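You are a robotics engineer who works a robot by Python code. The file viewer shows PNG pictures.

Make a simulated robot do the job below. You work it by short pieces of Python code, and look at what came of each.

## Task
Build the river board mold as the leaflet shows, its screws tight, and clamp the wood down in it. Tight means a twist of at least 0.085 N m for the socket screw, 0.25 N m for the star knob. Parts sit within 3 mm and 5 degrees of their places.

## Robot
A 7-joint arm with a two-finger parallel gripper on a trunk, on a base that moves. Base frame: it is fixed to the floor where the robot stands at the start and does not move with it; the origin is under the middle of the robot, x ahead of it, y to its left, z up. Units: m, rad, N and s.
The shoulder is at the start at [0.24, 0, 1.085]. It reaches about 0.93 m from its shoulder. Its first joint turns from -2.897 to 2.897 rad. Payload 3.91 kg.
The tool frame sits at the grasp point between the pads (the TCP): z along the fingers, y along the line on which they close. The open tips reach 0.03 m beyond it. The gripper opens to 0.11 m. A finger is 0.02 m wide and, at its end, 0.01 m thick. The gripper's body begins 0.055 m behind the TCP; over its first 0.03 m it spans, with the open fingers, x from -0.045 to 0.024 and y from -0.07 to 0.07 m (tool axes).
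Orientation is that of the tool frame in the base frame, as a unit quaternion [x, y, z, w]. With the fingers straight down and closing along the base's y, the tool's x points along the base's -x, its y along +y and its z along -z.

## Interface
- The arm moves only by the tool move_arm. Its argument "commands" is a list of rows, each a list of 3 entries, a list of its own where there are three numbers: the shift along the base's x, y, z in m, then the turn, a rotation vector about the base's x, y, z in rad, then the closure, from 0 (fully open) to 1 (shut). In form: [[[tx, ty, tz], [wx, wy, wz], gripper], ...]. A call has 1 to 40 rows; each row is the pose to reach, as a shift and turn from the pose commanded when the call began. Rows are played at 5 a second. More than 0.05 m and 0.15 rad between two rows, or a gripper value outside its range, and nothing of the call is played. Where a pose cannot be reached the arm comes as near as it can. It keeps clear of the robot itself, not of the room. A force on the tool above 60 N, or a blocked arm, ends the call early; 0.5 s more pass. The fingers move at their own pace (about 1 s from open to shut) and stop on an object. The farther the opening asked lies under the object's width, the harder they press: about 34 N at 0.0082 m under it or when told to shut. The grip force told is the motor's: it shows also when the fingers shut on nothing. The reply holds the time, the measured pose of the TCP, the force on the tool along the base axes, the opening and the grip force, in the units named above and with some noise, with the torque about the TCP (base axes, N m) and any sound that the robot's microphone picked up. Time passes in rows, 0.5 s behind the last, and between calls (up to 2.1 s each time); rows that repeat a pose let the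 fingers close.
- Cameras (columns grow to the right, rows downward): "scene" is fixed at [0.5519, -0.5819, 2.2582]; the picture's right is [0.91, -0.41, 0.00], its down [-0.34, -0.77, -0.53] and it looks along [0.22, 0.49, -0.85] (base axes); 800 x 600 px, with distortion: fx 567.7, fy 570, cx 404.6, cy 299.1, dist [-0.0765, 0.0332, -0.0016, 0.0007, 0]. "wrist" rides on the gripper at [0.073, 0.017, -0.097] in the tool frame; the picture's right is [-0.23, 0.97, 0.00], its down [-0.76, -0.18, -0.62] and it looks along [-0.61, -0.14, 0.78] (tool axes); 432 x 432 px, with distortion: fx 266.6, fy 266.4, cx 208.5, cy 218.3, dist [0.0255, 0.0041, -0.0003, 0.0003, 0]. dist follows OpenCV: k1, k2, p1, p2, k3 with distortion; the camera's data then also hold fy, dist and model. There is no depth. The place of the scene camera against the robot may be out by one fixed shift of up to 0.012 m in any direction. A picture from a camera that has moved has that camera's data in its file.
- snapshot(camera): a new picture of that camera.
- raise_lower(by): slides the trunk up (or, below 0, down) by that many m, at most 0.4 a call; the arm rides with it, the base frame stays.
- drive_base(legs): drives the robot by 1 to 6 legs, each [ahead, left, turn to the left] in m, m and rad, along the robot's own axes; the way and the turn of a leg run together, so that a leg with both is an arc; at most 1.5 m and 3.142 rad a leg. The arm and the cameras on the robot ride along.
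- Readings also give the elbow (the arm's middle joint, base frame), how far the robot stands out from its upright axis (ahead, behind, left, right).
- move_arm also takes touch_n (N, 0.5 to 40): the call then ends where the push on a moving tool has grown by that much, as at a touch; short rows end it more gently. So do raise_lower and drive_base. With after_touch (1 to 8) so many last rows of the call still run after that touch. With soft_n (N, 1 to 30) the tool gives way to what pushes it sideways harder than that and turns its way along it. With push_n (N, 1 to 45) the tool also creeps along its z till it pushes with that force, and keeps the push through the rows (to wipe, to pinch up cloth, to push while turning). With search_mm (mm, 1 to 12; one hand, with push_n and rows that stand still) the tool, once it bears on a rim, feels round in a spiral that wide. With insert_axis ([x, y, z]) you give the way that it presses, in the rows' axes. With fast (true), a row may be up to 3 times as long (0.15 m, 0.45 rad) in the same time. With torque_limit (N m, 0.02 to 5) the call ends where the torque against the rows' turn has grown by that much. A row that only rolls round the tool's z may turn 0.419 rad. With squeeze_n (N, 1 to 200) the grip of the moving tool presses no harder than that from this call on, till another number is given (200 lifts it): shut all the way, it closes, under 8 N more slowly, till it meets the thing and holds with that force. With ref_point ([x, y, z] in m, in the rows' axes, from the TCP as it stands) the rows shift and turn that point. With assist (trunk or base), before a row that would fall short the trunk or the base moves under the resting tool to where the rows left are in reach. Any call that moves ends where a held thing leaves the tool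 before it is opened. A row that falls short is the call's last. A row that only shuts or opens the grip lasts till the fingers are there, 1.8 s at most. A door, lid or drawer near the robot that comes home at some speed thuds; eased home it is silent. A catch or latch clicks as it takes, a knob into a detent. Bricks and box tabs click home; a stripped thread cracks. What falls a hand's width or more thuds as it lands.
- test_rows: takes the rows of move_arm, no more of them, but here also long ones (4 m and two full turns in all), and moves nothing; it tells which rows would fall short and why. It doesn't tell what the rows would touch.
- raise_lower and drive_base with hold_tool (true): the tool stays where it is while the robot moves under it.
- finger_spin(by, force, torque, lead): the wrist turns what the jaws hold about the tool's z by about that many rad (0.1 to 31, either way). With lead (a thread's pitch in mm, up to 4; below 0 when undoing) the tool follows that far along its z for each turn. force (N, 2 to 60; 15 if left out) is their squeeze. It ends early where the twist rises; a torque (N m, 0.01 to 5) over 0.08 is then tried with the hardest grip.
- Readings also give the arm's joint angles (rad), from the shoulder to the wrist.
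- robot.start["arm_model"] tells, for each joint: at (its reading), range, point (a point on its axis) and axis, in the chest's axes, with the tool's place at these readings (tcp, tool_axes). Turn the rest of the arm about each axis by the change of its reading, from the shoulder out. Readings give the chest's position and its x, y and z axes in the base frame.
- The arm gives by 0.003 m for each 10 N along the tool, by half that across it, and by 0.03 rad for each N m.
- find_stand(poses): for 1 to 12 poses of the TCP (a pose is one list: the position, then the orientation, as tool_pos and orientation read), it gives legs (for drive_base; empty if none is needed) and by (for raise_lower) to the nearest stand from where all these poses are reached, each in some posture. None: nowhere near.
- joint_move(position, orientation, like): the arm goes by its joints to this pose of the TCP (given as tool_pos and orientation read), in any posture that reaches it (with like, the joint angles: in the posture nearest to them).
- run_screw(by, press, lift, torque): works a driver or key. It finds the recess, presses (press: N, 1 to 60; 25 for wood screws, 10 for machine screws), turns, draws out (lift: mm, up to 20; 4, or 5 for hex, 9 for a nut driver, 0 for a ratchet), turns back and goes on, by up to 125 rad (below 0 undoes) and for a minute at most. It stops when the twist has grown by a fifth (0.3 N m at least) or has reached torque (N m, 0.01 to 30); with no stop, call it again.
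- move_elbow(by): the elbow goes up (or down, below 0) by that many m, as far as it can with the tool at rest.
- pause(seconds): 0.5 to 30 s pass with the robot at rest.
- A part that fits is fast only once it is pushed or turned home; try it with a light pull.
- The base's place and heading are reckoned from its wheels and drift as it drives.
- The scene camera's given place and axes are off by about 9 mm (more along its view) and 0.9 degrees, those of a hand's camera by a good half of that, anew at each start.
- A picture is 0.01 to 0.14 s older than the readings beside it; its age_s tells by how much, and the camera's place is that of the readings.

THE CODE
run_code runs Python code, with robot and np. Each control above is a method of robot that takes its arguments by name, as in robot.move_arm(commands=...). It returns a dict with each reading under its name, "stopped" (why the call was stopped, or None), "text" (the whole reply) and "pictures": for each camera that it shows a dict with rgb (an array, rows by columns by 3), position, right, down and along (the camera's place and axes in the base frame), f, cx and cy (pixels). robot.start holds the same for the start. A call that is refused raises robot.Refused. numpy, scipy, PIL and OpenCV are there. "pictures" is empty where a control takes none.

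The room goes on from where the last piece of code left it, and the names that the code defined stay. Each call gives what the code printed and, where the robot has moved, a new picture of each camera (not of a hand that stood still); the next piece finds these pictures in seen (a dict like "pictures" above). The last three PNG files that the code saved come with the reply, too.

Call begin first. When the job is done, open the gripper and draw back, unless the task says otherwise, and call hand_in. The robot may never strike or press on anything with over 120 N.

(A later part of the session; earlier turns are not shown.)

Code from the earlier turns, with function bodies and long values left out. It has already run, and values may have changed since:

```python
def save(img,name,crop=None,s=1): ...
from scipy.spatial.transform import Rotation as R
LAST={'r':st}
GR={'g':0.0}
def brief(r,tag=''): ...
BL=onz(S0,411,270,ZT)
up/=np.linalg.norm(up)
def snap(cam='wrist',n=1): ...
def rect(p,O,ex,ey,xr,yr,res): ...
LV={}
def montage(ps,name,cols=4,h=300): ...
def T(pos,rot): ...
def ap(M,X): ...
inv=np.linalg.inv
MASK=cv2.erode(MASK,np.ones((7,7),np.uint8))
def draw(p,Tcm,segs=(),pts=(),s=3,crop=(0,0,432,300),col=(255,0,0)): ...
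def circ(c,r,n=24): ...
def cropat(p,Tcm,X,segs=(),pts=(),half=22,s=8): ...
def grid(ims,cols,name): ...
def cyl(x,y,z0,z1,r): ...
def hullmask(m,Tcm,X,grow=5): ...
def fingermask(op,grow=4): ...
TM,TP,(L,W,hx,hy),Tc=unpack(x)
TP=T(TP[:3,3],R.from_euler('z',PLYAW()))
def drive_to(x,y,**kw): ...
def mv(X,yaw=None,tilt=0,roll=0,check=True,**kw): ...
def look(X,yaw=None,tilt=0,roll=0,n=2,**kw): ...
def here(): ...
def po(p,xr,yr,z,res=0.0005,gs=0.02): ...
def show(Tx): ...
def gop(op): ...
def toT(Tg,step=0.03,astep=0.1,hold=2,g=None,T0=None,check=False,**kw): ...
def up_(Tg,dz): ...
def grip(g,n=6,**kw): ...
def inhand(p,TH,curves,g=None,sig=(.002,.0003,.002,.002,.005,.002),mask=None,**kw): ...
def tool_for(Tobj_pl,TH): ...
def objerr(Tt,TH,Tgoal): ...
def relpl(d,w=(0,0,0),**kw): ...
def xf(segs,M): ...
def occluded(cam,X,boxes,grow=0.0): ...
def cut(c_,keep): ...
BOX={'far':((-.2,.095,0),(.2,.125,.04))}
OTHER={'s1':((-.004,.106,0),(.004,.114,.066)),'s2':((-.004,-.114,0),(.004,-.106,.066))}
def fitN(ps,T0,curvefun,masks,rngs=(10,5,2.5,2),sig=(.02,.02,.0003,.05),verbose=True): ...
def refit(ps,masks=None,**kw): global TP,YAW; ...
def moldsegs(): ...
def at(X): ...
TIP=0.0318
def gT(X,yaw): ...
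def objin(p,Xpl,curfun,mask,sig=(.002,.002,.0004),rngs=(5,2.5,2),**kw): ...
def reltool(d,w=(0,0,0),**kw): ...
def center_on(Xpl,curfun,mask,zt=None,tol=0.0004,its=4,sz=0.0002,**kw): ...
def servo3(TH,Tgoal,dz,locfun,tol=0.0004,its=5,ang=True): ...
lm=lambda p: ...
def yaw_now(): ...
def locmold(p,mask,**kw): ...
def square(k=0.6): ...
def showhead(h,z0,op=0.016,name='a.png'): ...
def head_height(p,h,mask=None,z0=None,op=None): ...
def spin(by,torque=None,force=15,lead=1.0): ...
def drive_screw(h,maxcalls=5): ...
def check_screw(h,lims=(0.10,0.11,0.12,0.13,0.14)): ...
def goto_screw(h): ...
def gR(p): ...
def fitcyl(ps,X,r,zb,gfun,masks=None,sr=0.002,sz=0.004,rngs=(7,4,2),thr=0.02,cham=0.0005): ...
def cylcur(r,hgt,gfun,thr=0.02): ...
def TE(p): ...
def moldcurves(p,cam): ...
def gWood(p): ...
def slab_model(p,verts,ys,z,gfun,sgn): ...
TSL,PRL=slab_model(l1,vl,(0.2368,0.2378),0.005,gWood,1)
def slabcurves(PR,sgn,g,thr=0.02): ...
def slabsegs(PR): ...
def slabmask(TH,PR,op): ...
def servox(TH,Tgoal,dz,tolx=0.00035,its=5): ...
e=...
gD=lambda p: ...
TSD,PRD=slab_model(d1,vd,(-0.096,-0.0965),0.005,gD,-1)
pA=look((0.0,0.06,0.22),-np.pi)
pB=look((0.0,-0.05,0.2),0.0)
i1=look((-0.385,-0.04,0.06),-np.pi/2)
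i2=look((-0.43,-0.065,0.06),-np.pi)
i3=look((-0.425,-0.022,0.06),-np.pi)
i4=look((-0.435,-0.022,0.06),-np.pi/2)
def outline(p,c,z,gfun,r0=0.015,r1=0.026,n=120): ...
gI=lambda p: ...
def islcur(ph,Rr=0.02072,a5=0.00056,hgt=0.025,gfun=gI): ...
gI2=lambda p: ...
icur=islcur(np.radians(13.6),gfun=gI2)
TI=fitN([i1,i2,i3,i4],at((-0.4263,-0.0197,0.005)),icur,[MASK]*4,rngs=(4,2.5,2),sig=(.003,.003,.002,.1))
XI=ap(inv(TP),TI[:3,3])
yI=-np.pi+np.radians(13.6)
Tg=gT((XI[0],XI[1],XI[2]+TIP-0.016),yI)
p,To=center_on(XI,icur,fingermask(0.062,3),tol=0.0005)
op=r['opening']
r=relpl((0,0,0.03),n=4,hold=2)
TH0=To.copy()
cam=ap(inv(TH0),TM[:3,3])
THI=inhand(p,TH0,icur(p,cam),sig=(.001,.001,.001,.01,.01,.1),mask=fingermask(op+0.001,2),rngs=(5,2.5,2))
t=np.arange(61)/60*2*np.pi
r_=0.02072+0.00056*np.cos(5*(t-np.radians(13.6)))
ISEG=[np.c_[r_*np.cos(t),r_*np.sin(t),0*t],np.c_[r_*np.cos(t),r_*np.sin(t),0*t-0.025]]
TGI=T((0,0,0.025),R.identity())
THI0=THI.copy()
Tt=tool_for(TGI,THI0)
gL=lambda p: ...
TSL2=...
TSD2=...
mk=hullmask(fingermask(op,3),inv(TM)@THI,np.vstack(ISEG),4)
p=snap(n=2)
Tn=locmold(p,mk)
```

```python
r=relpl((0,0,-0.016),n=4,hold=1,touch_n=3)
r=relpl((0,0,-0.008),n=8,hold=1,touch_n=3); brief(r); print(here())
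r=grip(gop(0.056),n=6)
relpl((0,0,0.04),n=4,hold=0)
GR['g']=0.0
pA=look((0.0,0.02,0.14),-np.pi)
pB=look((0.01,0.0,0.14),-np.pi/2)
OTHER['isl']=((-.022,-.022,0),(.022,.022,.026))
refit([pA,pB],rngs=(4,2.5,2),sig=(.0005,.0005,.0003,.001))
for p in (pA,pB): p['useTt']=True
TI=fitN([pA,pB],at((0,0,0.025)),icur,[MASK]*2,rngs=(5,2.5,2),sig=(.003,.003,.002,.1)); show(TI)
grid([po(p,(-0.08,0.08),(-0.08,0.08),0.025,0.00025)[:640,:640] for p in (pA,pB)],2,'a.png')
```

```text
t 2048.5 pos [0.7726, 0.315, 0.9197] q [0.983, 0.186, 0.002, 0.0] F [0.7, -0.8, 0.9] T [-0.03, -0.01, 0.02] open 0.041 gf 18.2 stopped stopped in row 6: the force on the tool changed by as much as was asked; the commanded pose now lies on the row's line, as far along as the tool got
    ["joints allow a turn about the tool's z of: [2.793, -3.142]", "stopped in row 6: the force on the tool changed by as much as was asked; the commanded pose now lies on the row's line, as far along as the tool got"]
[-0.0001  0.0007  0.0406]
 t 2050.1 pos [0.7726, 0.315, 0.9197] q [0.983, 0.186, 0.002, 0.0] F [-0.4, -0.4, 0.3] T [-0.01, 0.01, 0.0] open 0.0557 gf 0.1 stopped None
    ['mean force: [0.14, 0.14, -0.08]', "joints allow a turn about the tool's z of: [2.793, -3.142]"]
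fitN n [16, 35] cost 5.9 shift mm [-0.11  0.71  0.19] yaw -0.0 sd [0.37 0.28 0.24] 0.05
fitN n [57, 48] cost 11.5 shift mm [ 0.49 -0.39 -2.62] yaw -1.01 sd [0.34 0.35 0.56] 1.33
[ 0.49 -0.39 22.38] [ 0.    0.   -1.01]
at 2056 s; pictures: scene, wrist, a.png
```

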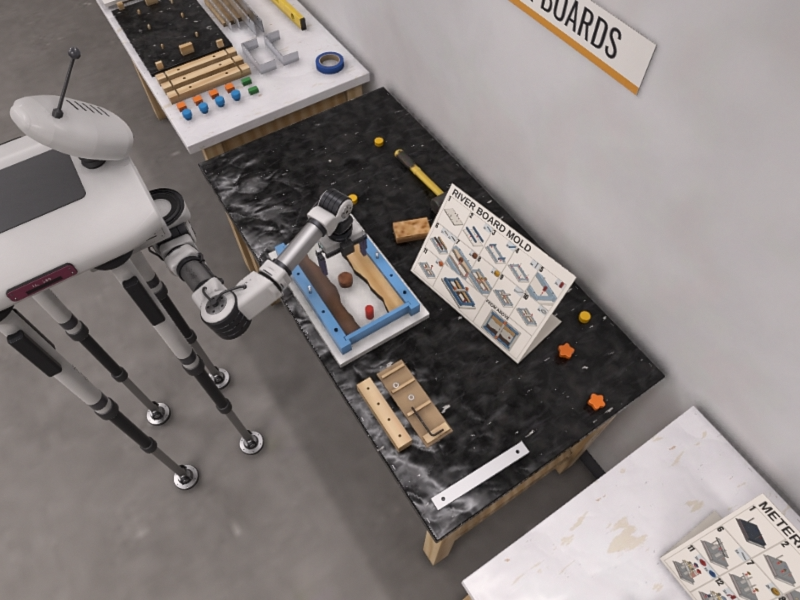

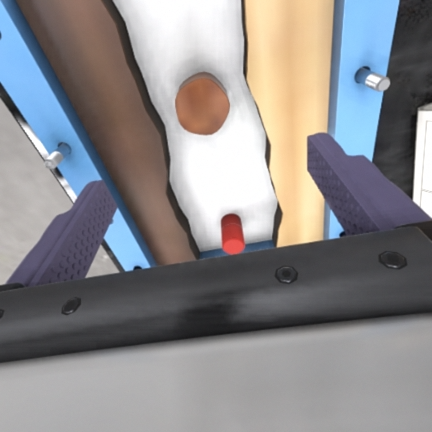

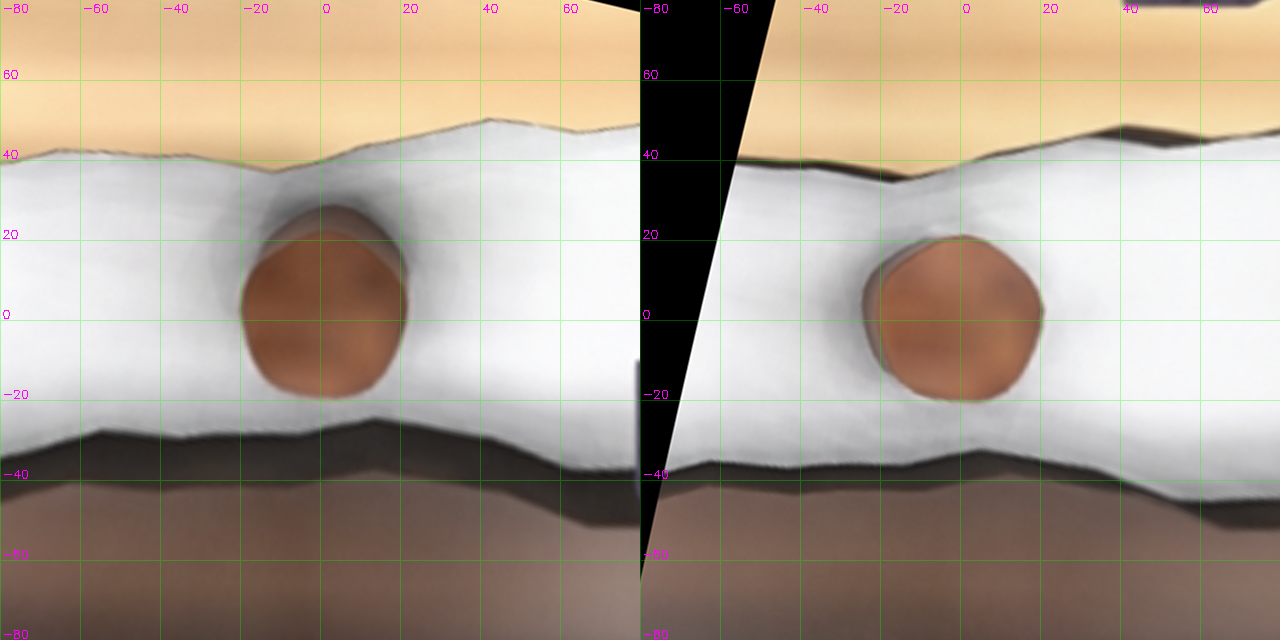

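```python
p=LV[(0.2,0.118)]
im=rect(p,BL,e,up,(0.16,0.255),(0.095,0.175),0.00008).copy()
save(im,'a.png')
p=LV[(0.295,0.15)]
save(rect(p,BL,e,up,(0.25,0.335),(0.11,0.17),0.00007),'b.png')
```

```text
at 2056 s; pictures: a.png, b.png
```

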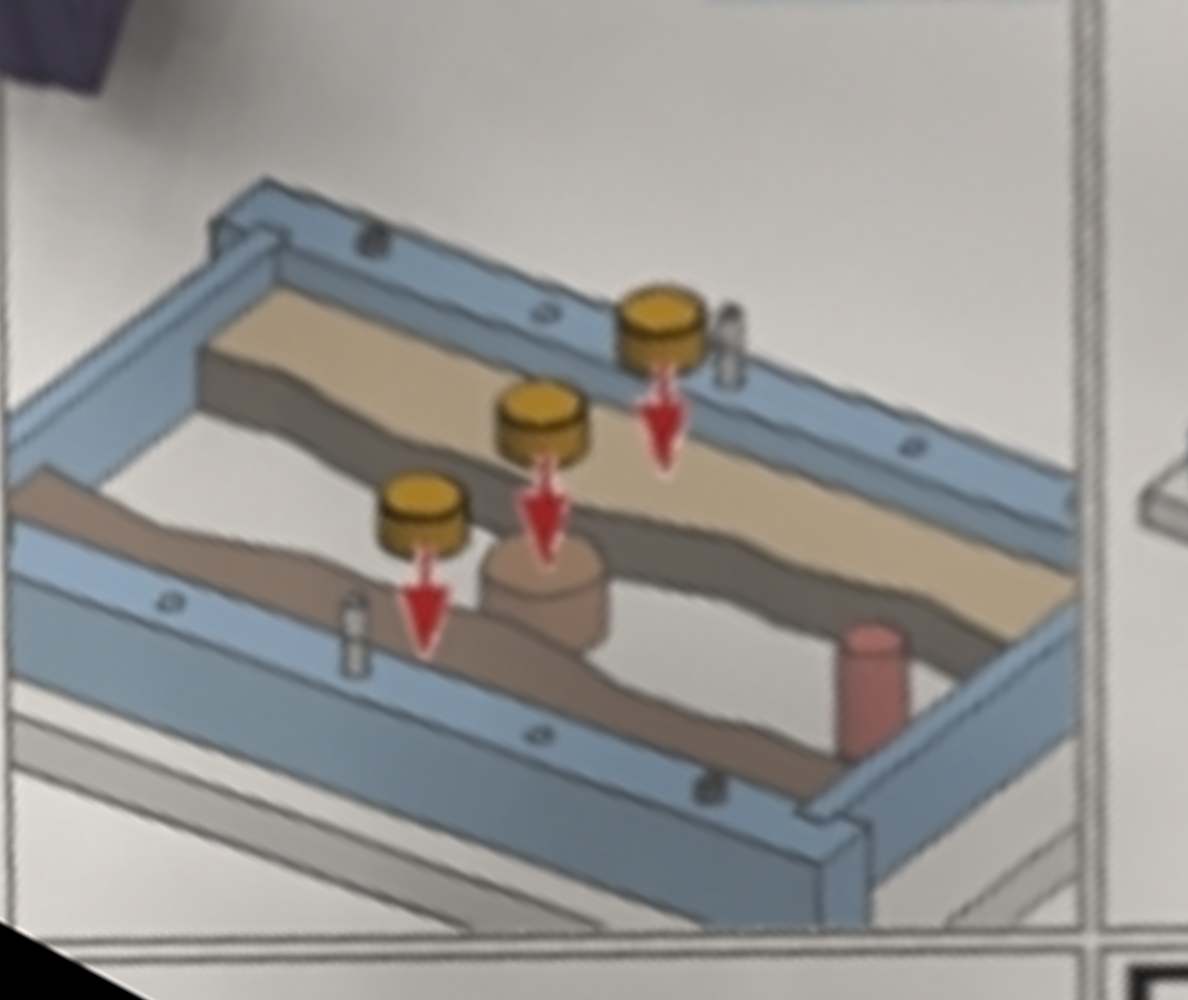

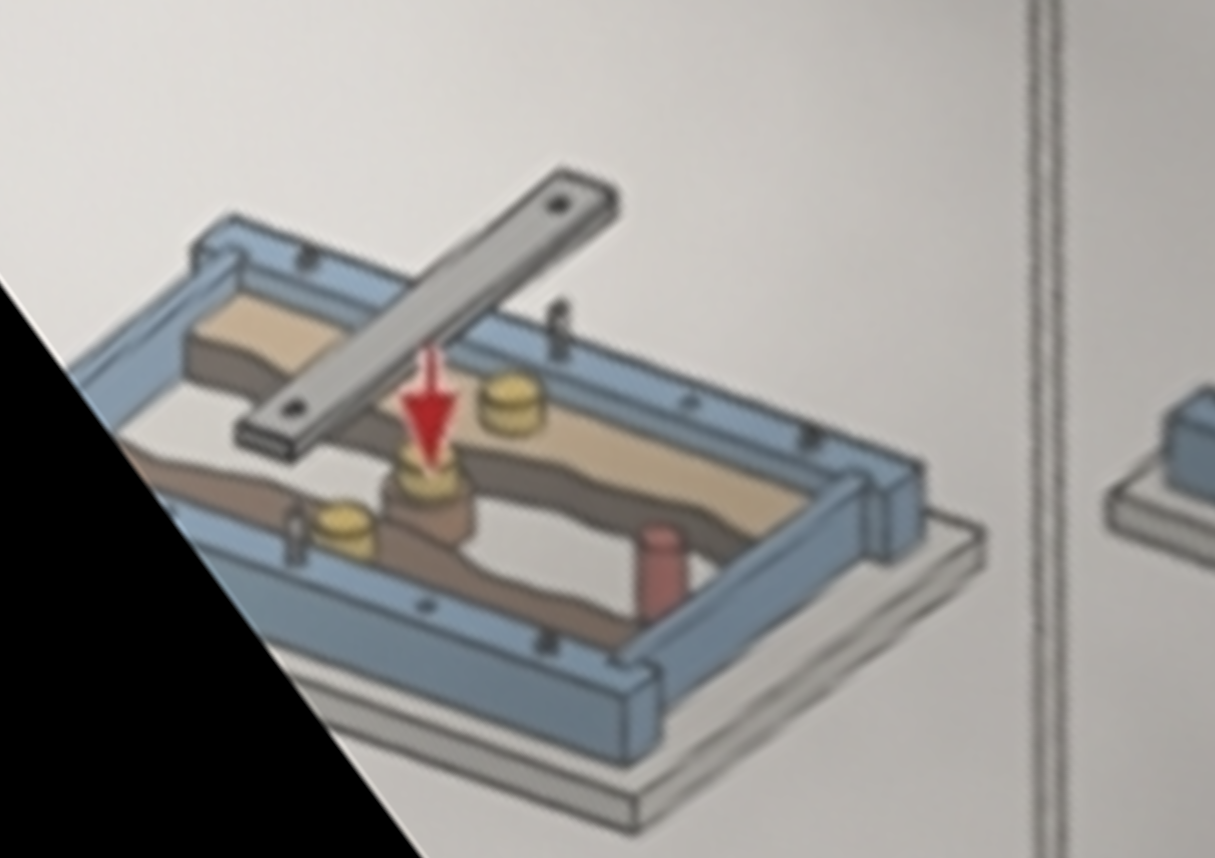

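```python
mv((-0.2,0.1,0.14),-np.pi/2)
u1=look((-0.255,0.17,0.07),-np.pi/2)
u2=look((-0.275,0.21,0.05),-np.pi)
u3=look((-0.275,0.185,0.05),-np.pi)
montage([u1,u2,u3],'a.png',cols=3)
gY=lambda p:gR(p)
XU,rU=fitcyl([u1,u2,u3],(-0.275,0.185,-0.002),0.015,-0.02,gY,rngs=(20,10,5,2.5,2),cham=0.001)
grid([cropat(p,inv(TE(p)@TM)@TP,XU,cyl(XU[0],XU[1],-0.02,XU[2],rU),half=40,s=6) for p in (u1,u2,u3)],3,'b.png')
```

```text
fitcyl n [54, 54, 54] cost 29.1 top [-276.87  184.28   -2.35] diam 29.85
at 2065 s; pictures: scene, wrist, a.png, b.png
```

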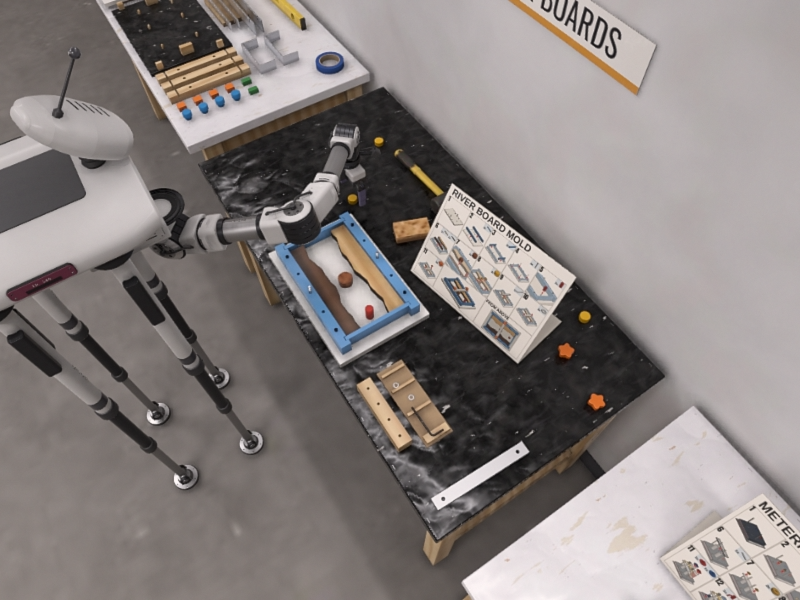

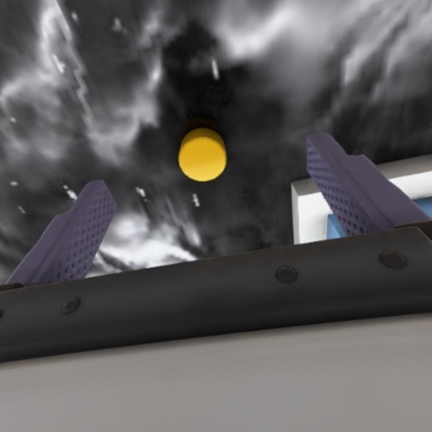

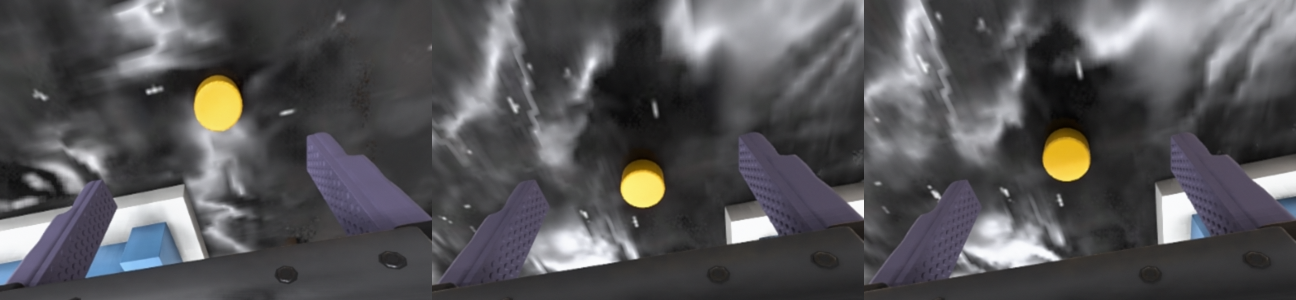

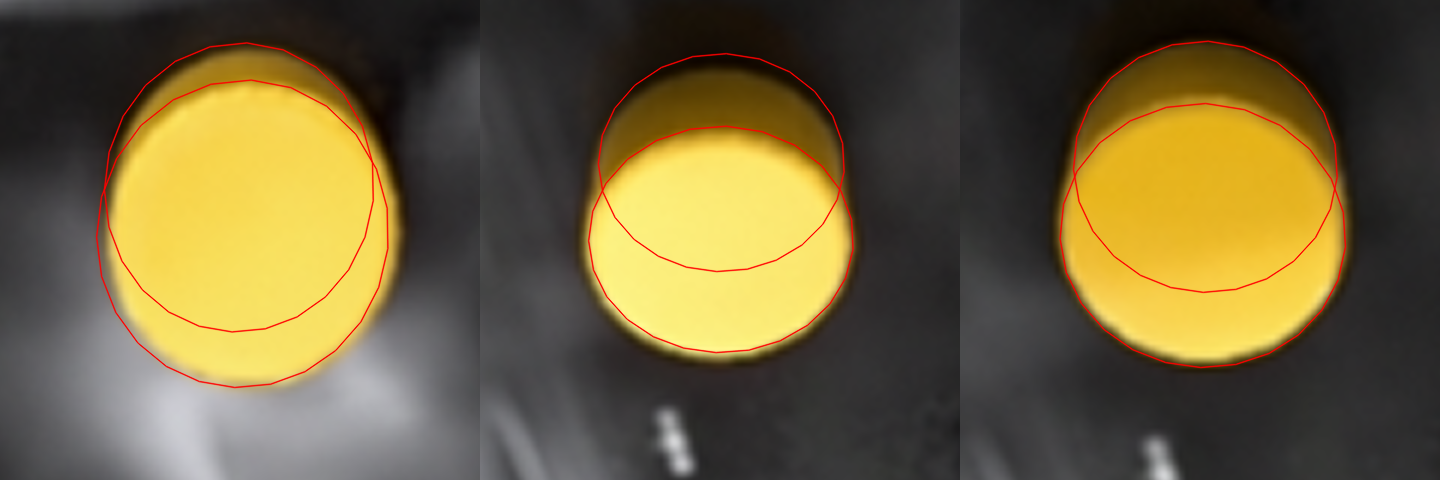

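```python
HP=0.0175
pcur=cylcur(0.015,HP,gY)
def pick_puck(X,yaw,tilt=0):
    Tg=gT((X[0],X[1],X[2]+TIP-0.012),yaw)
    toT(up_(Tg,0.02),g=gop(0.05),hold=5,check=True)
    p,To=center_on(X,pcur,fingermask(0.05,3),tol=0.0006,its=3,rngs=(8,4,2.5,2))
    r=reltool((0,0,To[2,3]-(TIP-0.012)),n=5,hold=2,touch_n=4)
    if r['stopped']: brief(r); raise RuntimeError('touch')
    r=grip(1.0,n=6,squeeze_n=18); op=r['opening']
    r=relpl((0,0,0.03),n=3,hold=2)
    p=snap(n=3); TH0=To.copy(); TH0[:3,3]=(0,0,TIP-0.012); cam=ap(inv(TH0),TM[:3,3])
    TH=inhand(p,TH0,pcur(p,cam),sig=(.001,.001,.0006,.005,.005,.0001),mask=fingermask(op+0.001,2),rngs=(5,2.5,2)); print('in hand',(TH[:3,3]*1000).round(2),'open',op)
    save(cropat(p,inv(TM)@TH,(0,0,0),cyl(0,0,-HP,0,0.015),half=60,s=6),'a.png')
    return TH
THP=pick_puck(XU,-np.pi)
```

```text
in tool mm [-0.08 -0.28 41.04] plate [-276.5  182.9   -2.9] tilt [-0.13 -0.14]
 t 2070.9 pos [0.9161, 0.6136, 0.895] q [0.997, 0.072, -0.001, -0.002] F [0.1, 0.0, 0.6] T [0.04, 0.02, -0.02] open 0.0288 gf 16.7 stopped None
    ['mean force: [-0.05, 0.08, 0.13]', "joints allow a turn about the tool's z of: [2.269, -3.84]"]
inhand n [10, 15, 0, 0] cost 2.3 x(1e-3) [-0.25 -0.91 -0.83 -0.33  0.08  0.  ] sd [0.12 0.17 0.28 4.95 4.95 0.1 ]
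in hand [-0.91 -0.25 20.63] open 0.0288
at 2072 s; pictures: scene, wrist, a.png
```

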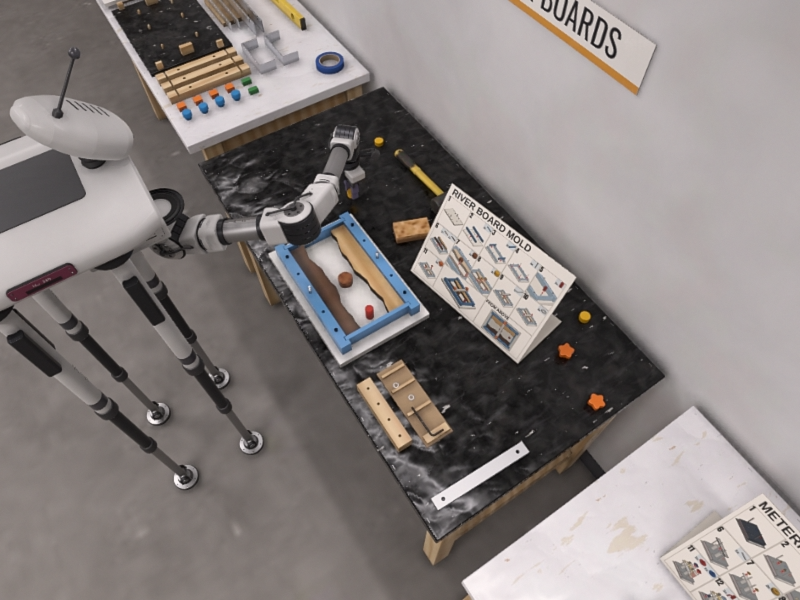

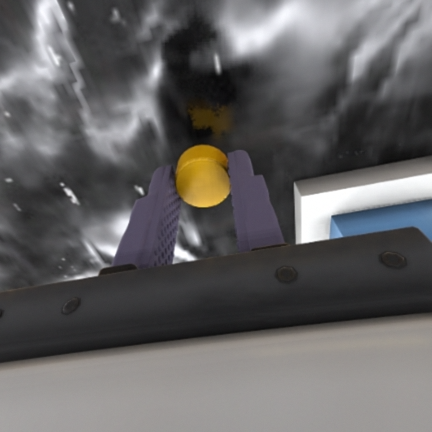

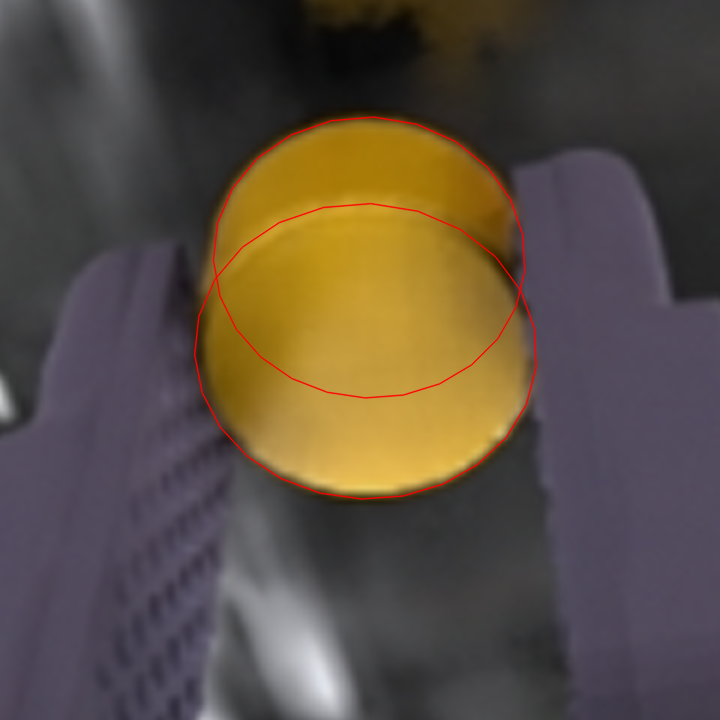

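```python
MSL=T((-0.00151,0.09546,0.02402),R.from_euler('z',np.radians(-179.86))); MSD=T((0.00197,-0.09598,0.02488),R.from_euler('z',np.radians(179.95)))
_mc2=moldcurves
def woodcurves(p,cam):
    out=[]; occ=list(BOX.values())+[b for k_,b in OTHER.items() if k_ not in('sl','sd')]
    for M_,PR,sg,g in((MSL,PRL,1,gR(p)),(MSD,PRD,-1,gD(p))):
        c_=slabcurves(PR,sg,g)[0]; c_=dict(c_); c_['X']=ap(M_,c_['X']); c_['D']=c_['D']@M_[:3,:3].T; c_['I']=c_['I']@M_[:3,:3].T
        keep=~occluded(cam,c_['X'],occ,0.003)&~occluded(cam,cam+(c_['X']-cam)*1.3,[b for k_,b in OTHER.items() if k_ not in('sl','sd')],0.003)&(np.abs(c_['X'][:,0])<0.165)
        keep&=(np.arange(len(keep))%2==0)
        c_=cut(c_,keep)
        if len(c_['X']): out.append(c_)
    return out
def moldcurves(p,cam): return _mc2(p,cam)+woodcurves(p,cam)
def allsegs(): return moldsegs()+xf(slabsegs(PRL),MSL)+xf(slabsegs(PRD),MSD)
def place_puck_a(TH,y,yaw):
    global mk,TGP,THP0
    THP0=TH.copy(); THP0[:3,:3]=(inv(gT((0,0,0),yaw))@TP)[:3,:3]
    TGP=T((0,y,0.025+HP),R.identity()); Tt=tool_for(TGP,THP0)
    toT(up_(Tt,0.075),check=True,hold=1)
    mk=hullmask(fingermask(0.029,3),inv(TM)@TH,np.vstack([circ((0,0,0),0.015),circ((0,0,-HP),0.015)]),4)
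    toT(up_(Tt,0.012),hold=3)
    p,Tn=servo3(THP0,TGP,0.012,lambda p:locmold(p,mk,rngs=(5,3,2)),tol=0.0006,its=3,ang=False)
    save(draw(p,inv(TP@Tn@TM)@TP,allsegs(),s=3),'a.png')
mv((-0.275,0.17,0.13),-np.pi)
place_puck_a(THP,0.070,-np.pi)
```

```text
locate n [0, 23, 0, 50, 0, 0, 0, 0, 14, 14, 0, 0, 0, 0, 0, 0, 0, 0, 42, 0] cost 19.5 x(1e-3) [-0.17 -0.31  0.53  0.46  2.22  2.3 ] sd [0.06 0.08 0.09 0.99 0.89 0.48]
  obj-goal mm [-0.94 -0.48 -0.13] deg [ 0.15 -0.04 -0.25]
locate n [0, 24, 0, 49, 0, 0, 0, 0, 14, 14, 0, 0, 0, 0, 0, 0, 0, 0, 44, 0] cost 23.1 x(1e-3) [ 0.9  -0.04  0.42 -0.02  2.78  1.77] sd [0.06 0.08 0.09 1.   0.9  0.48]
  obj-goal mm [0.88 0.32 0.05] deg [ 0.08  0.04 -0.31]
locate n [0, 23, 0, 49, 0, 0, 0, 0, 14, 14, 0, 0, 0, 0, 0, 0, 0, 0, 42, 0] cost 19.3 x(1e-3) [ 0.1  -0.14 -0.65  0.37  2.5   1.03] sd [0.06 0.08 0.09 0.99 0.89 0.48]
  obj-goal mm [-0.6  -0.   -0.05] deg [ 0.13  0.03 -0.28]
at 2078 s; pictures: scene, wrist, a.png
```

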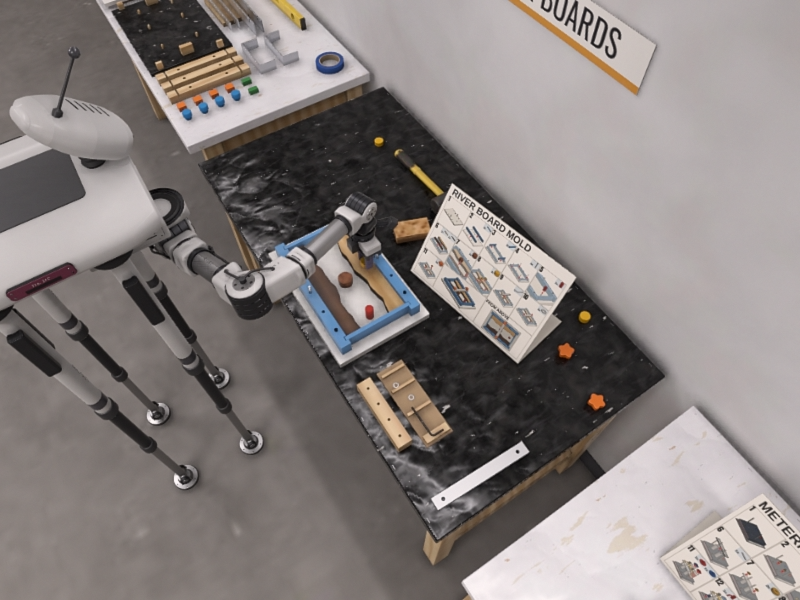

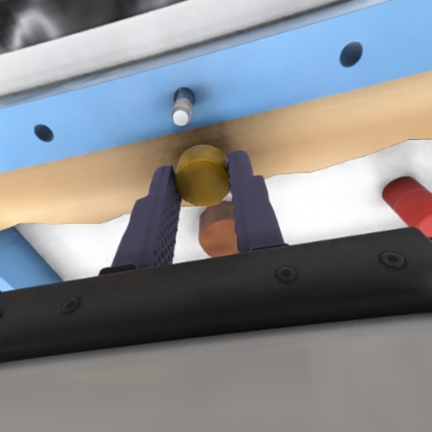

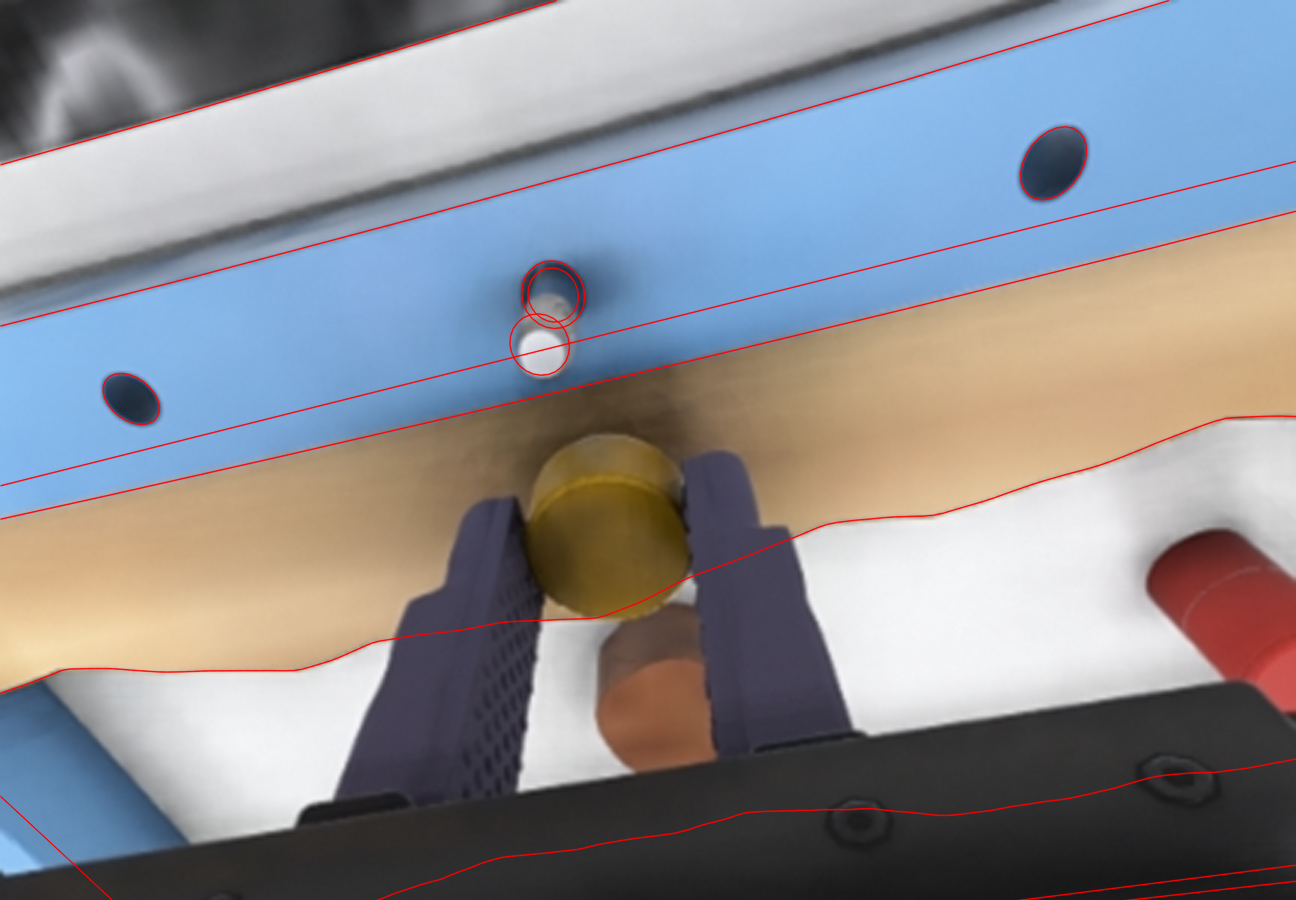

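```python
def place_puck_b(y,yaw,key):
    r=relpl((0,0,-0.008),n=3,hold=1,touch_n=3)
    if not r['stopped']: r=relpl((0,0,-0.008),n=8,hold=1,touch_n=3)
    print(r['stopped'],r['contact_force'])
    p=snap(n=2); objerr(lm(p),THP0,TGP)
    if not r['stopped']: raise RuntimeError('no touch')
    r=grip(gop(0.044),n=6)
    relpl((0,0,0.02),n=3,hold=2)
    OTHER[key]=((-.015,y-.015,0.025),(.015,y+.015,.043))
    p=snap(n=3); m_=fingermask(0.044,3); Tn=locmold(p,m_,verbose=False); p['Tt']=TP@Tn; p['useTt']=True
    To=objin(p,(0,y,0.025+HP),pcur,m_,sig=(.002,.002,.0003)); print('puck at',(ap(Tn,To[:3,3])*1000).round(2))
    save(draw(p,inv(TP@Tn@TM)@TP,allsegs()+cyl(0,y,0.025,0.025+HP,0.015),s=3),'a.png')
    relpl((0,0,0.04),n=2,hold=0)
place_puck_b(0.070,-np.pi,'p1')
```

```text
stopped in row 7: the force on the tool changed by as much as was asked; the commanded pose now lies on the row's line, as far along as the tool got [0.0, -0.3, -0.6]
  obj-goal mm [ 0.1   0.47 -1.52] deg [ 0.15 -0.01 -0.27]
 t 2083.1 pos [0.8421, 0.3236, 0.9395] q [0.998, 0.066, 0.0, -0.001] F [0.4, 0.7, -0.3] T [0.01, 0.04, 0.01] open 0.0437 gf 0.0 stopped None
    ['mean force: [0.24, 0.0, -0.08]', "joints allow a turn about the tool's z of: [2.618, -3.316]"]
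obj n [20, 20, 8, 8] cost 38.2 x(1e-3) [ 0.12  0.61 -1.38] sd [0.05 0.11 0.24]
puck at [ 0.12 70.61 41.12]
at 2085 s; pictures: scene, wrist, a.png
```

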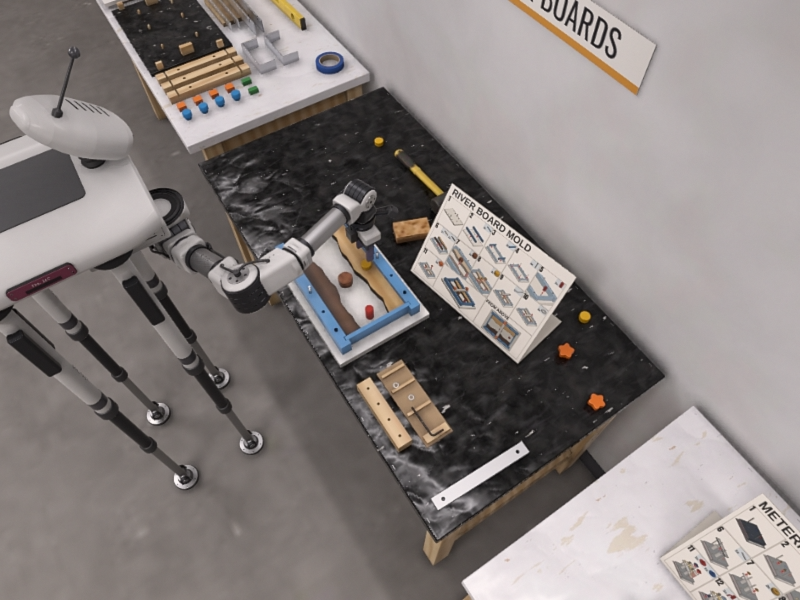

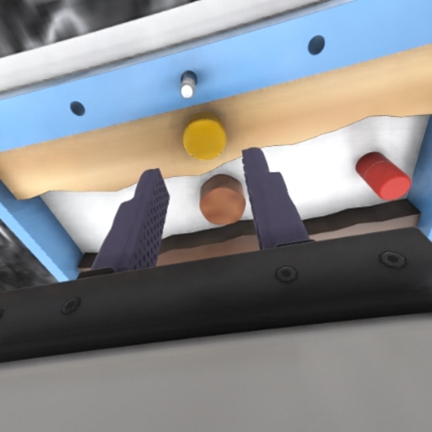

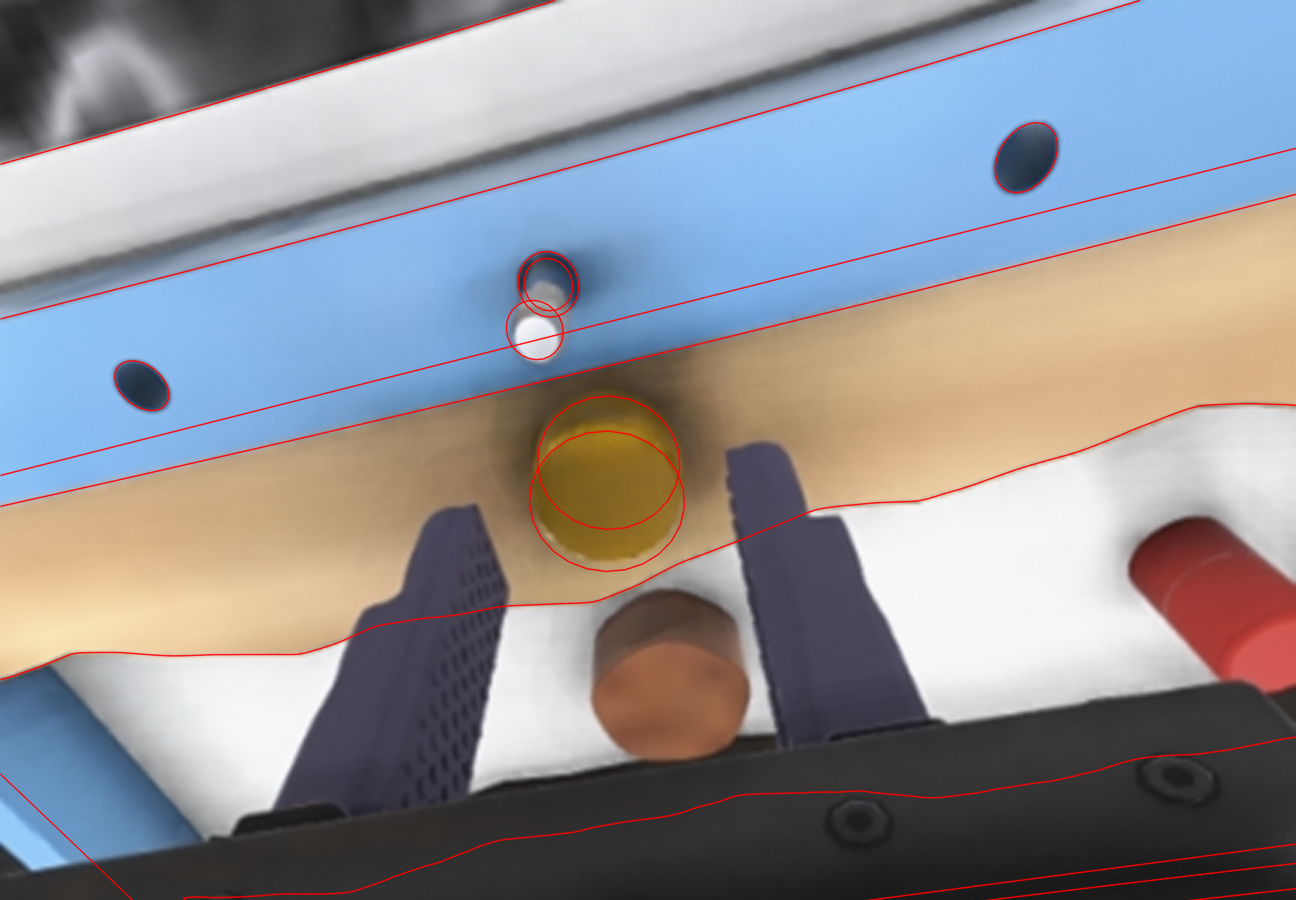

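```python
GR['g']=0.0
mv((-0.15,-0.03,0.2),-np.pi)
drive_to(-0.34,-0.48)
def reloc(views=(((0.0,0.05,0.2),-np.pi),((-0.03,0.0,0.18),-np.pi/2),((0.03,-0.02,0.18),-np.pi*1.5)),name='a.png'):
    ps=[look(X,y) for X,y in views]; refit(ps,rngs=(16,8,4,2.5,2))
    grid([draw(p,inv(p['Tt']@TM)@TP,allsegs(),s=2) for p in ps],2,name); return ps
ps=reloc((((0.0,0.05,0.2),-np.pi),((-0.05,0.02,0.2),-np.pi),((-0.03,0.0,0.18),-np.pi/2)))
```

```text
t 2088.6 pos [0.8358, 0.5673, 1.0806] q [0.998, 0.069, 0.0, 0.002] F [0.1, 0.5, 0.4] T [-0.01, -0.02, 0.02] open 0.1096 gf 0.1 stopped None
legs [[0.12861063238364032, 0.09363747480243353, 0.0]] dt 1.7 now (array([-0.3401, -0.4814]), np.float64(-0.0027331617195896496)) [0.679, 0.34, 0.34, 0.403]
fitN n [422, 283, 235] cost 117.7 shift mm [ 2.36 -2.05  0.02] yaw -0.11 sd [0.28 0.28 0.2 ] 0.04
at 2097 s; pictures: scene, wrist, a.png
```

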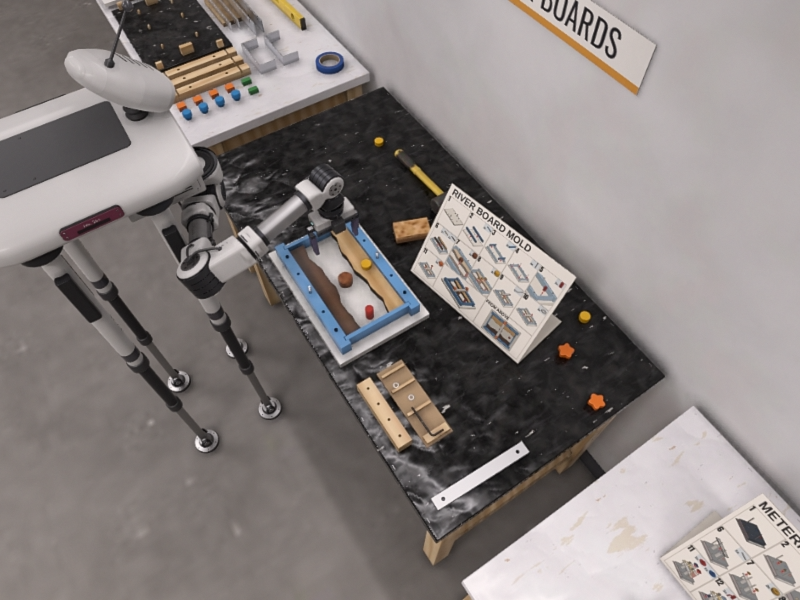

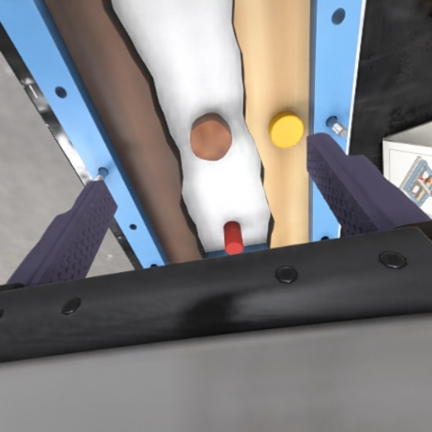

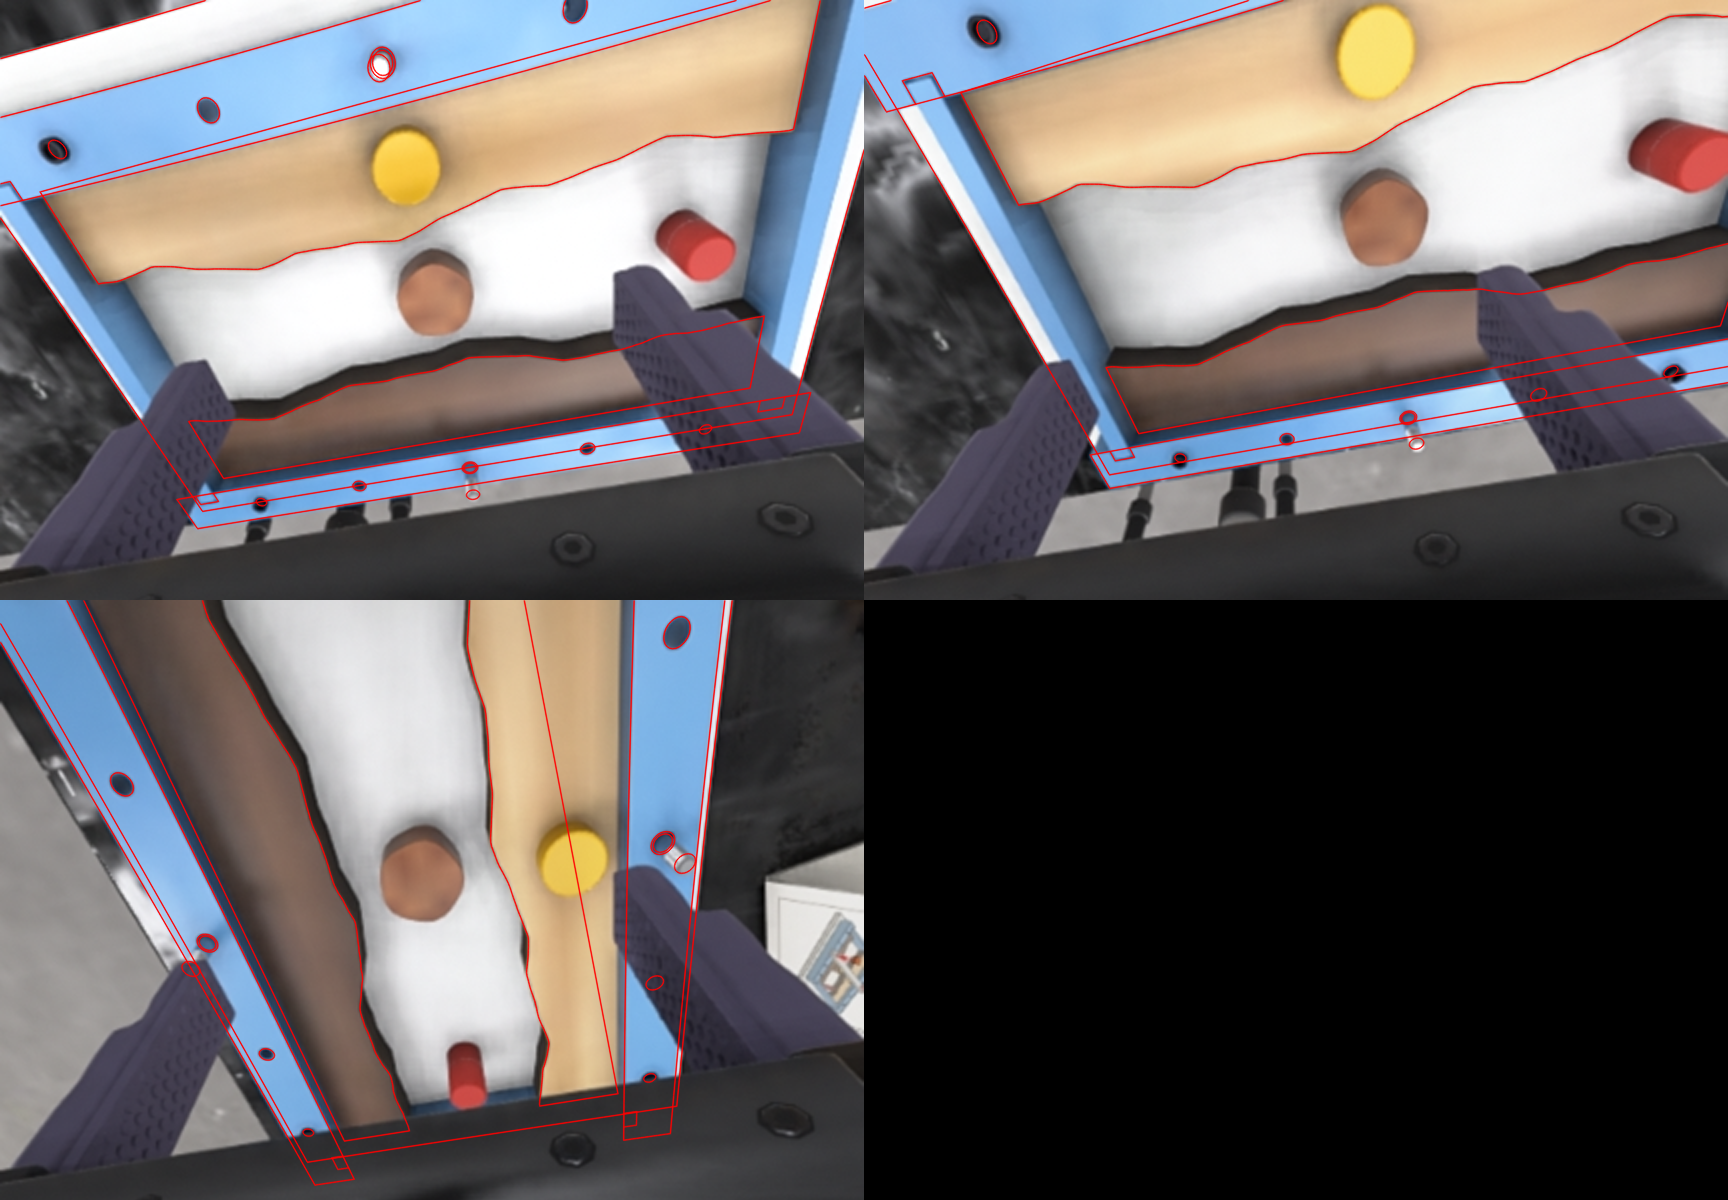

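```python
mv((-0.30,0.2,0.16),-np.pi/2)
u1=look((-0.43,0.375,0.08),-np.pi/2)
u2=look((-0.445,0.39,0.05),-np.pi/2)
montage([u1,u2],'a.png',cols=2)
XU,rU=fitcyl([u1,u2],(-0.445,0.39,-0.0025),0.015,-0.02,gY,rngs=(25,12,6,2.5,2),cham=0.001,sr=0.0003,sz=0.001)
grid([cropat(p,inv(TE(p)@TM)@TP,XU,cyl(XU[0],XU[1],-0.02,XU[2],rU),half=40,s=6) for p in (u1,u2)],2,'b.png')
print(LAST['r']['joint angles'],ap(inv(TP),LAST['r']['elbow']))
```

```text
fitcyl n [54, 52] cost 18.8 top [-459.55  397.62   -3.24] diam 30.15
[0.421, 1.728, -1.698, 1.176, -1.377, 1.508, -0.831] [-0.2251  0.1044  0.2687]
at 2103 s; pictures: scene, wrist, a.png, b.png
```

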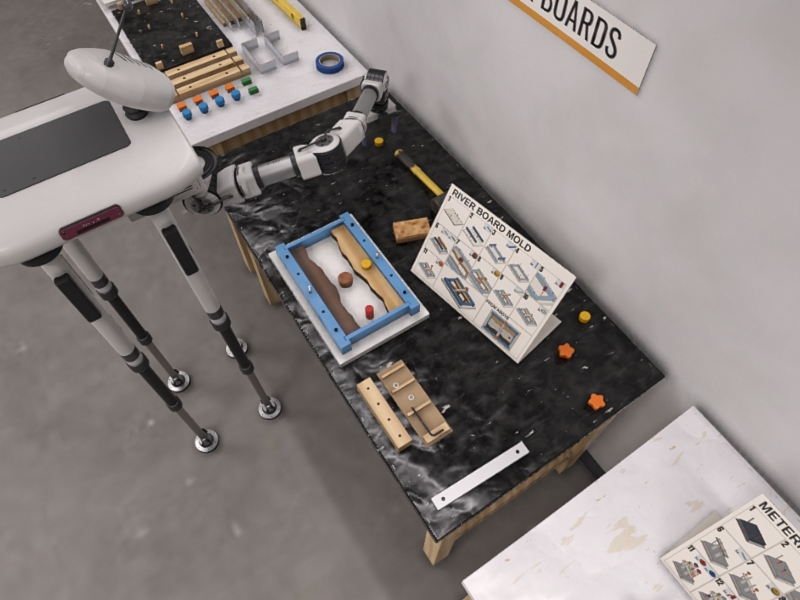

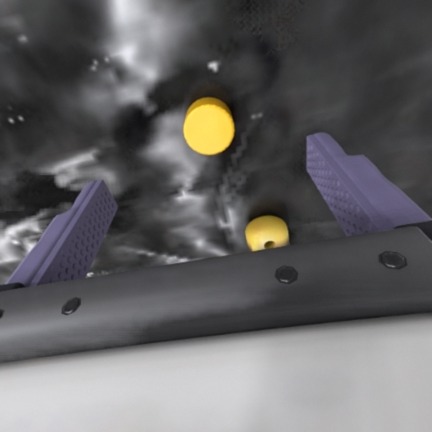

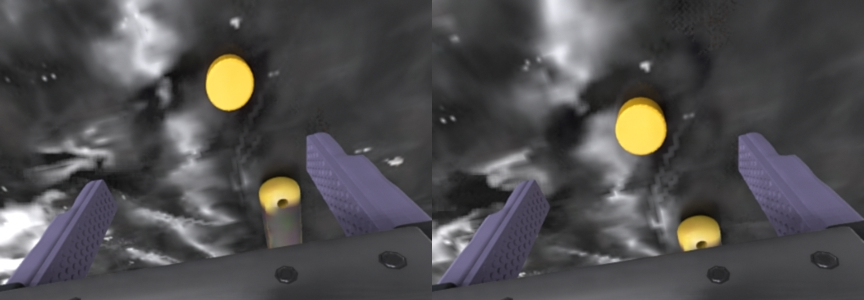

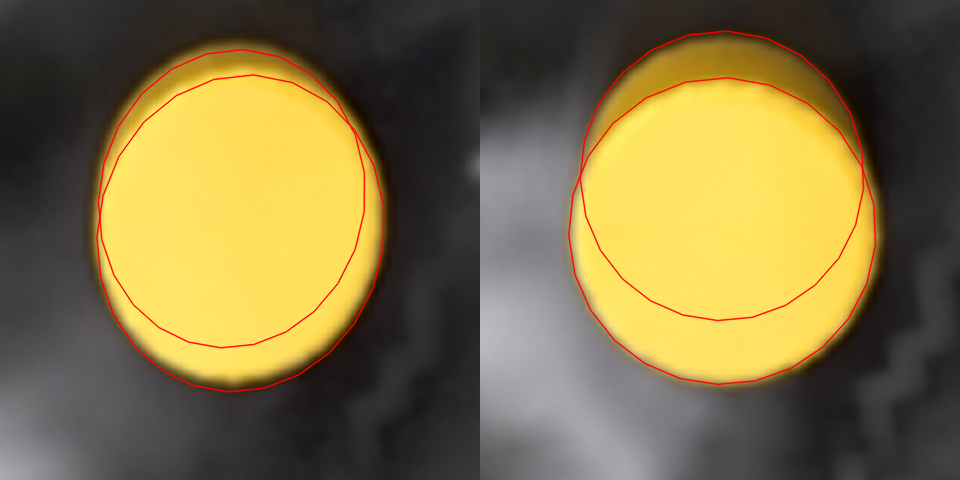

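```python
THP=pick_puck(XU,-np.pi/2)
relpl((0,0,0.08),hold=0)
mv((-0.25,0.12,0.14),-np.pi)
HP=0.017
place_puck_a(THP,-0.070,-np.pi)
```

```text
in tool mm [-1.34 -0.43 39.56] plate [-458.7  397.7   -3.6] tilt [ 0.14 -0.16]
  in tool mm [ 0.24 -0.71 40.48] plate [-459.5  397.2   -3.6] tilt [ 0.17 -0.15]
  in tool mm [ 0.55  0.8  40.19] plate [-459.2  397.8   -3.8] tilt [ 0.21 -0.13]
 t 2111.0 pos [1.1025, 0.8198, 0.894] q [0.658, 0.753, -0.002, 0.0] F [-0.3, 0.6, -0.2] T [0.03, 0.01, -0.03] open 0.0286 gf 15.9 stopped None
    ['mean force: [-0.16, 0.15, 0.05]', "joints allow a turn about the tool's z of: [3.84, -2.094]"]
inhand n [10, 16, 0, 0] cost 4.4 x(1e-3) [ 0.35 -0.25 -1.28 -0.37 -0.13  0.  ] sd [0.17 0.11 0.28 4.95 4.95 0.1 ]
in hand [-0.35 -0.24 21.08] open 0.0286
Traceback (most recent call last):
  File "code127", line 5, in <module>
    place_puck_a(THP,-0.070,-np.pi)
    ~~~~~~~~~~~~^^^^^^^^^^^^^^^^^^^
  File "code123", line 18, in place_puck_a
    toT(up_(Tt,0.075),check=True,hold=1)
    ~~~^^^^^^^^^^^^^^^^^^^^^^^^^^^^^^^^^
  File "code27", line 14, in toT
    if not t.startswith('every'): raise RuntimeError(t)
                                  ^^^^^^^^^^^^^^^^^^^^^
RuntimeError: would fall short: row 10, 11, 12 (row 10: the arm would meet the robot's body; short by 0.007 m and 0.0 rad; another posture of the arm reaches the last pose; with assist the robot looks for a place from which the rows are in reach)
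at 2117 s; pictures: scene, wrist, a.png
```

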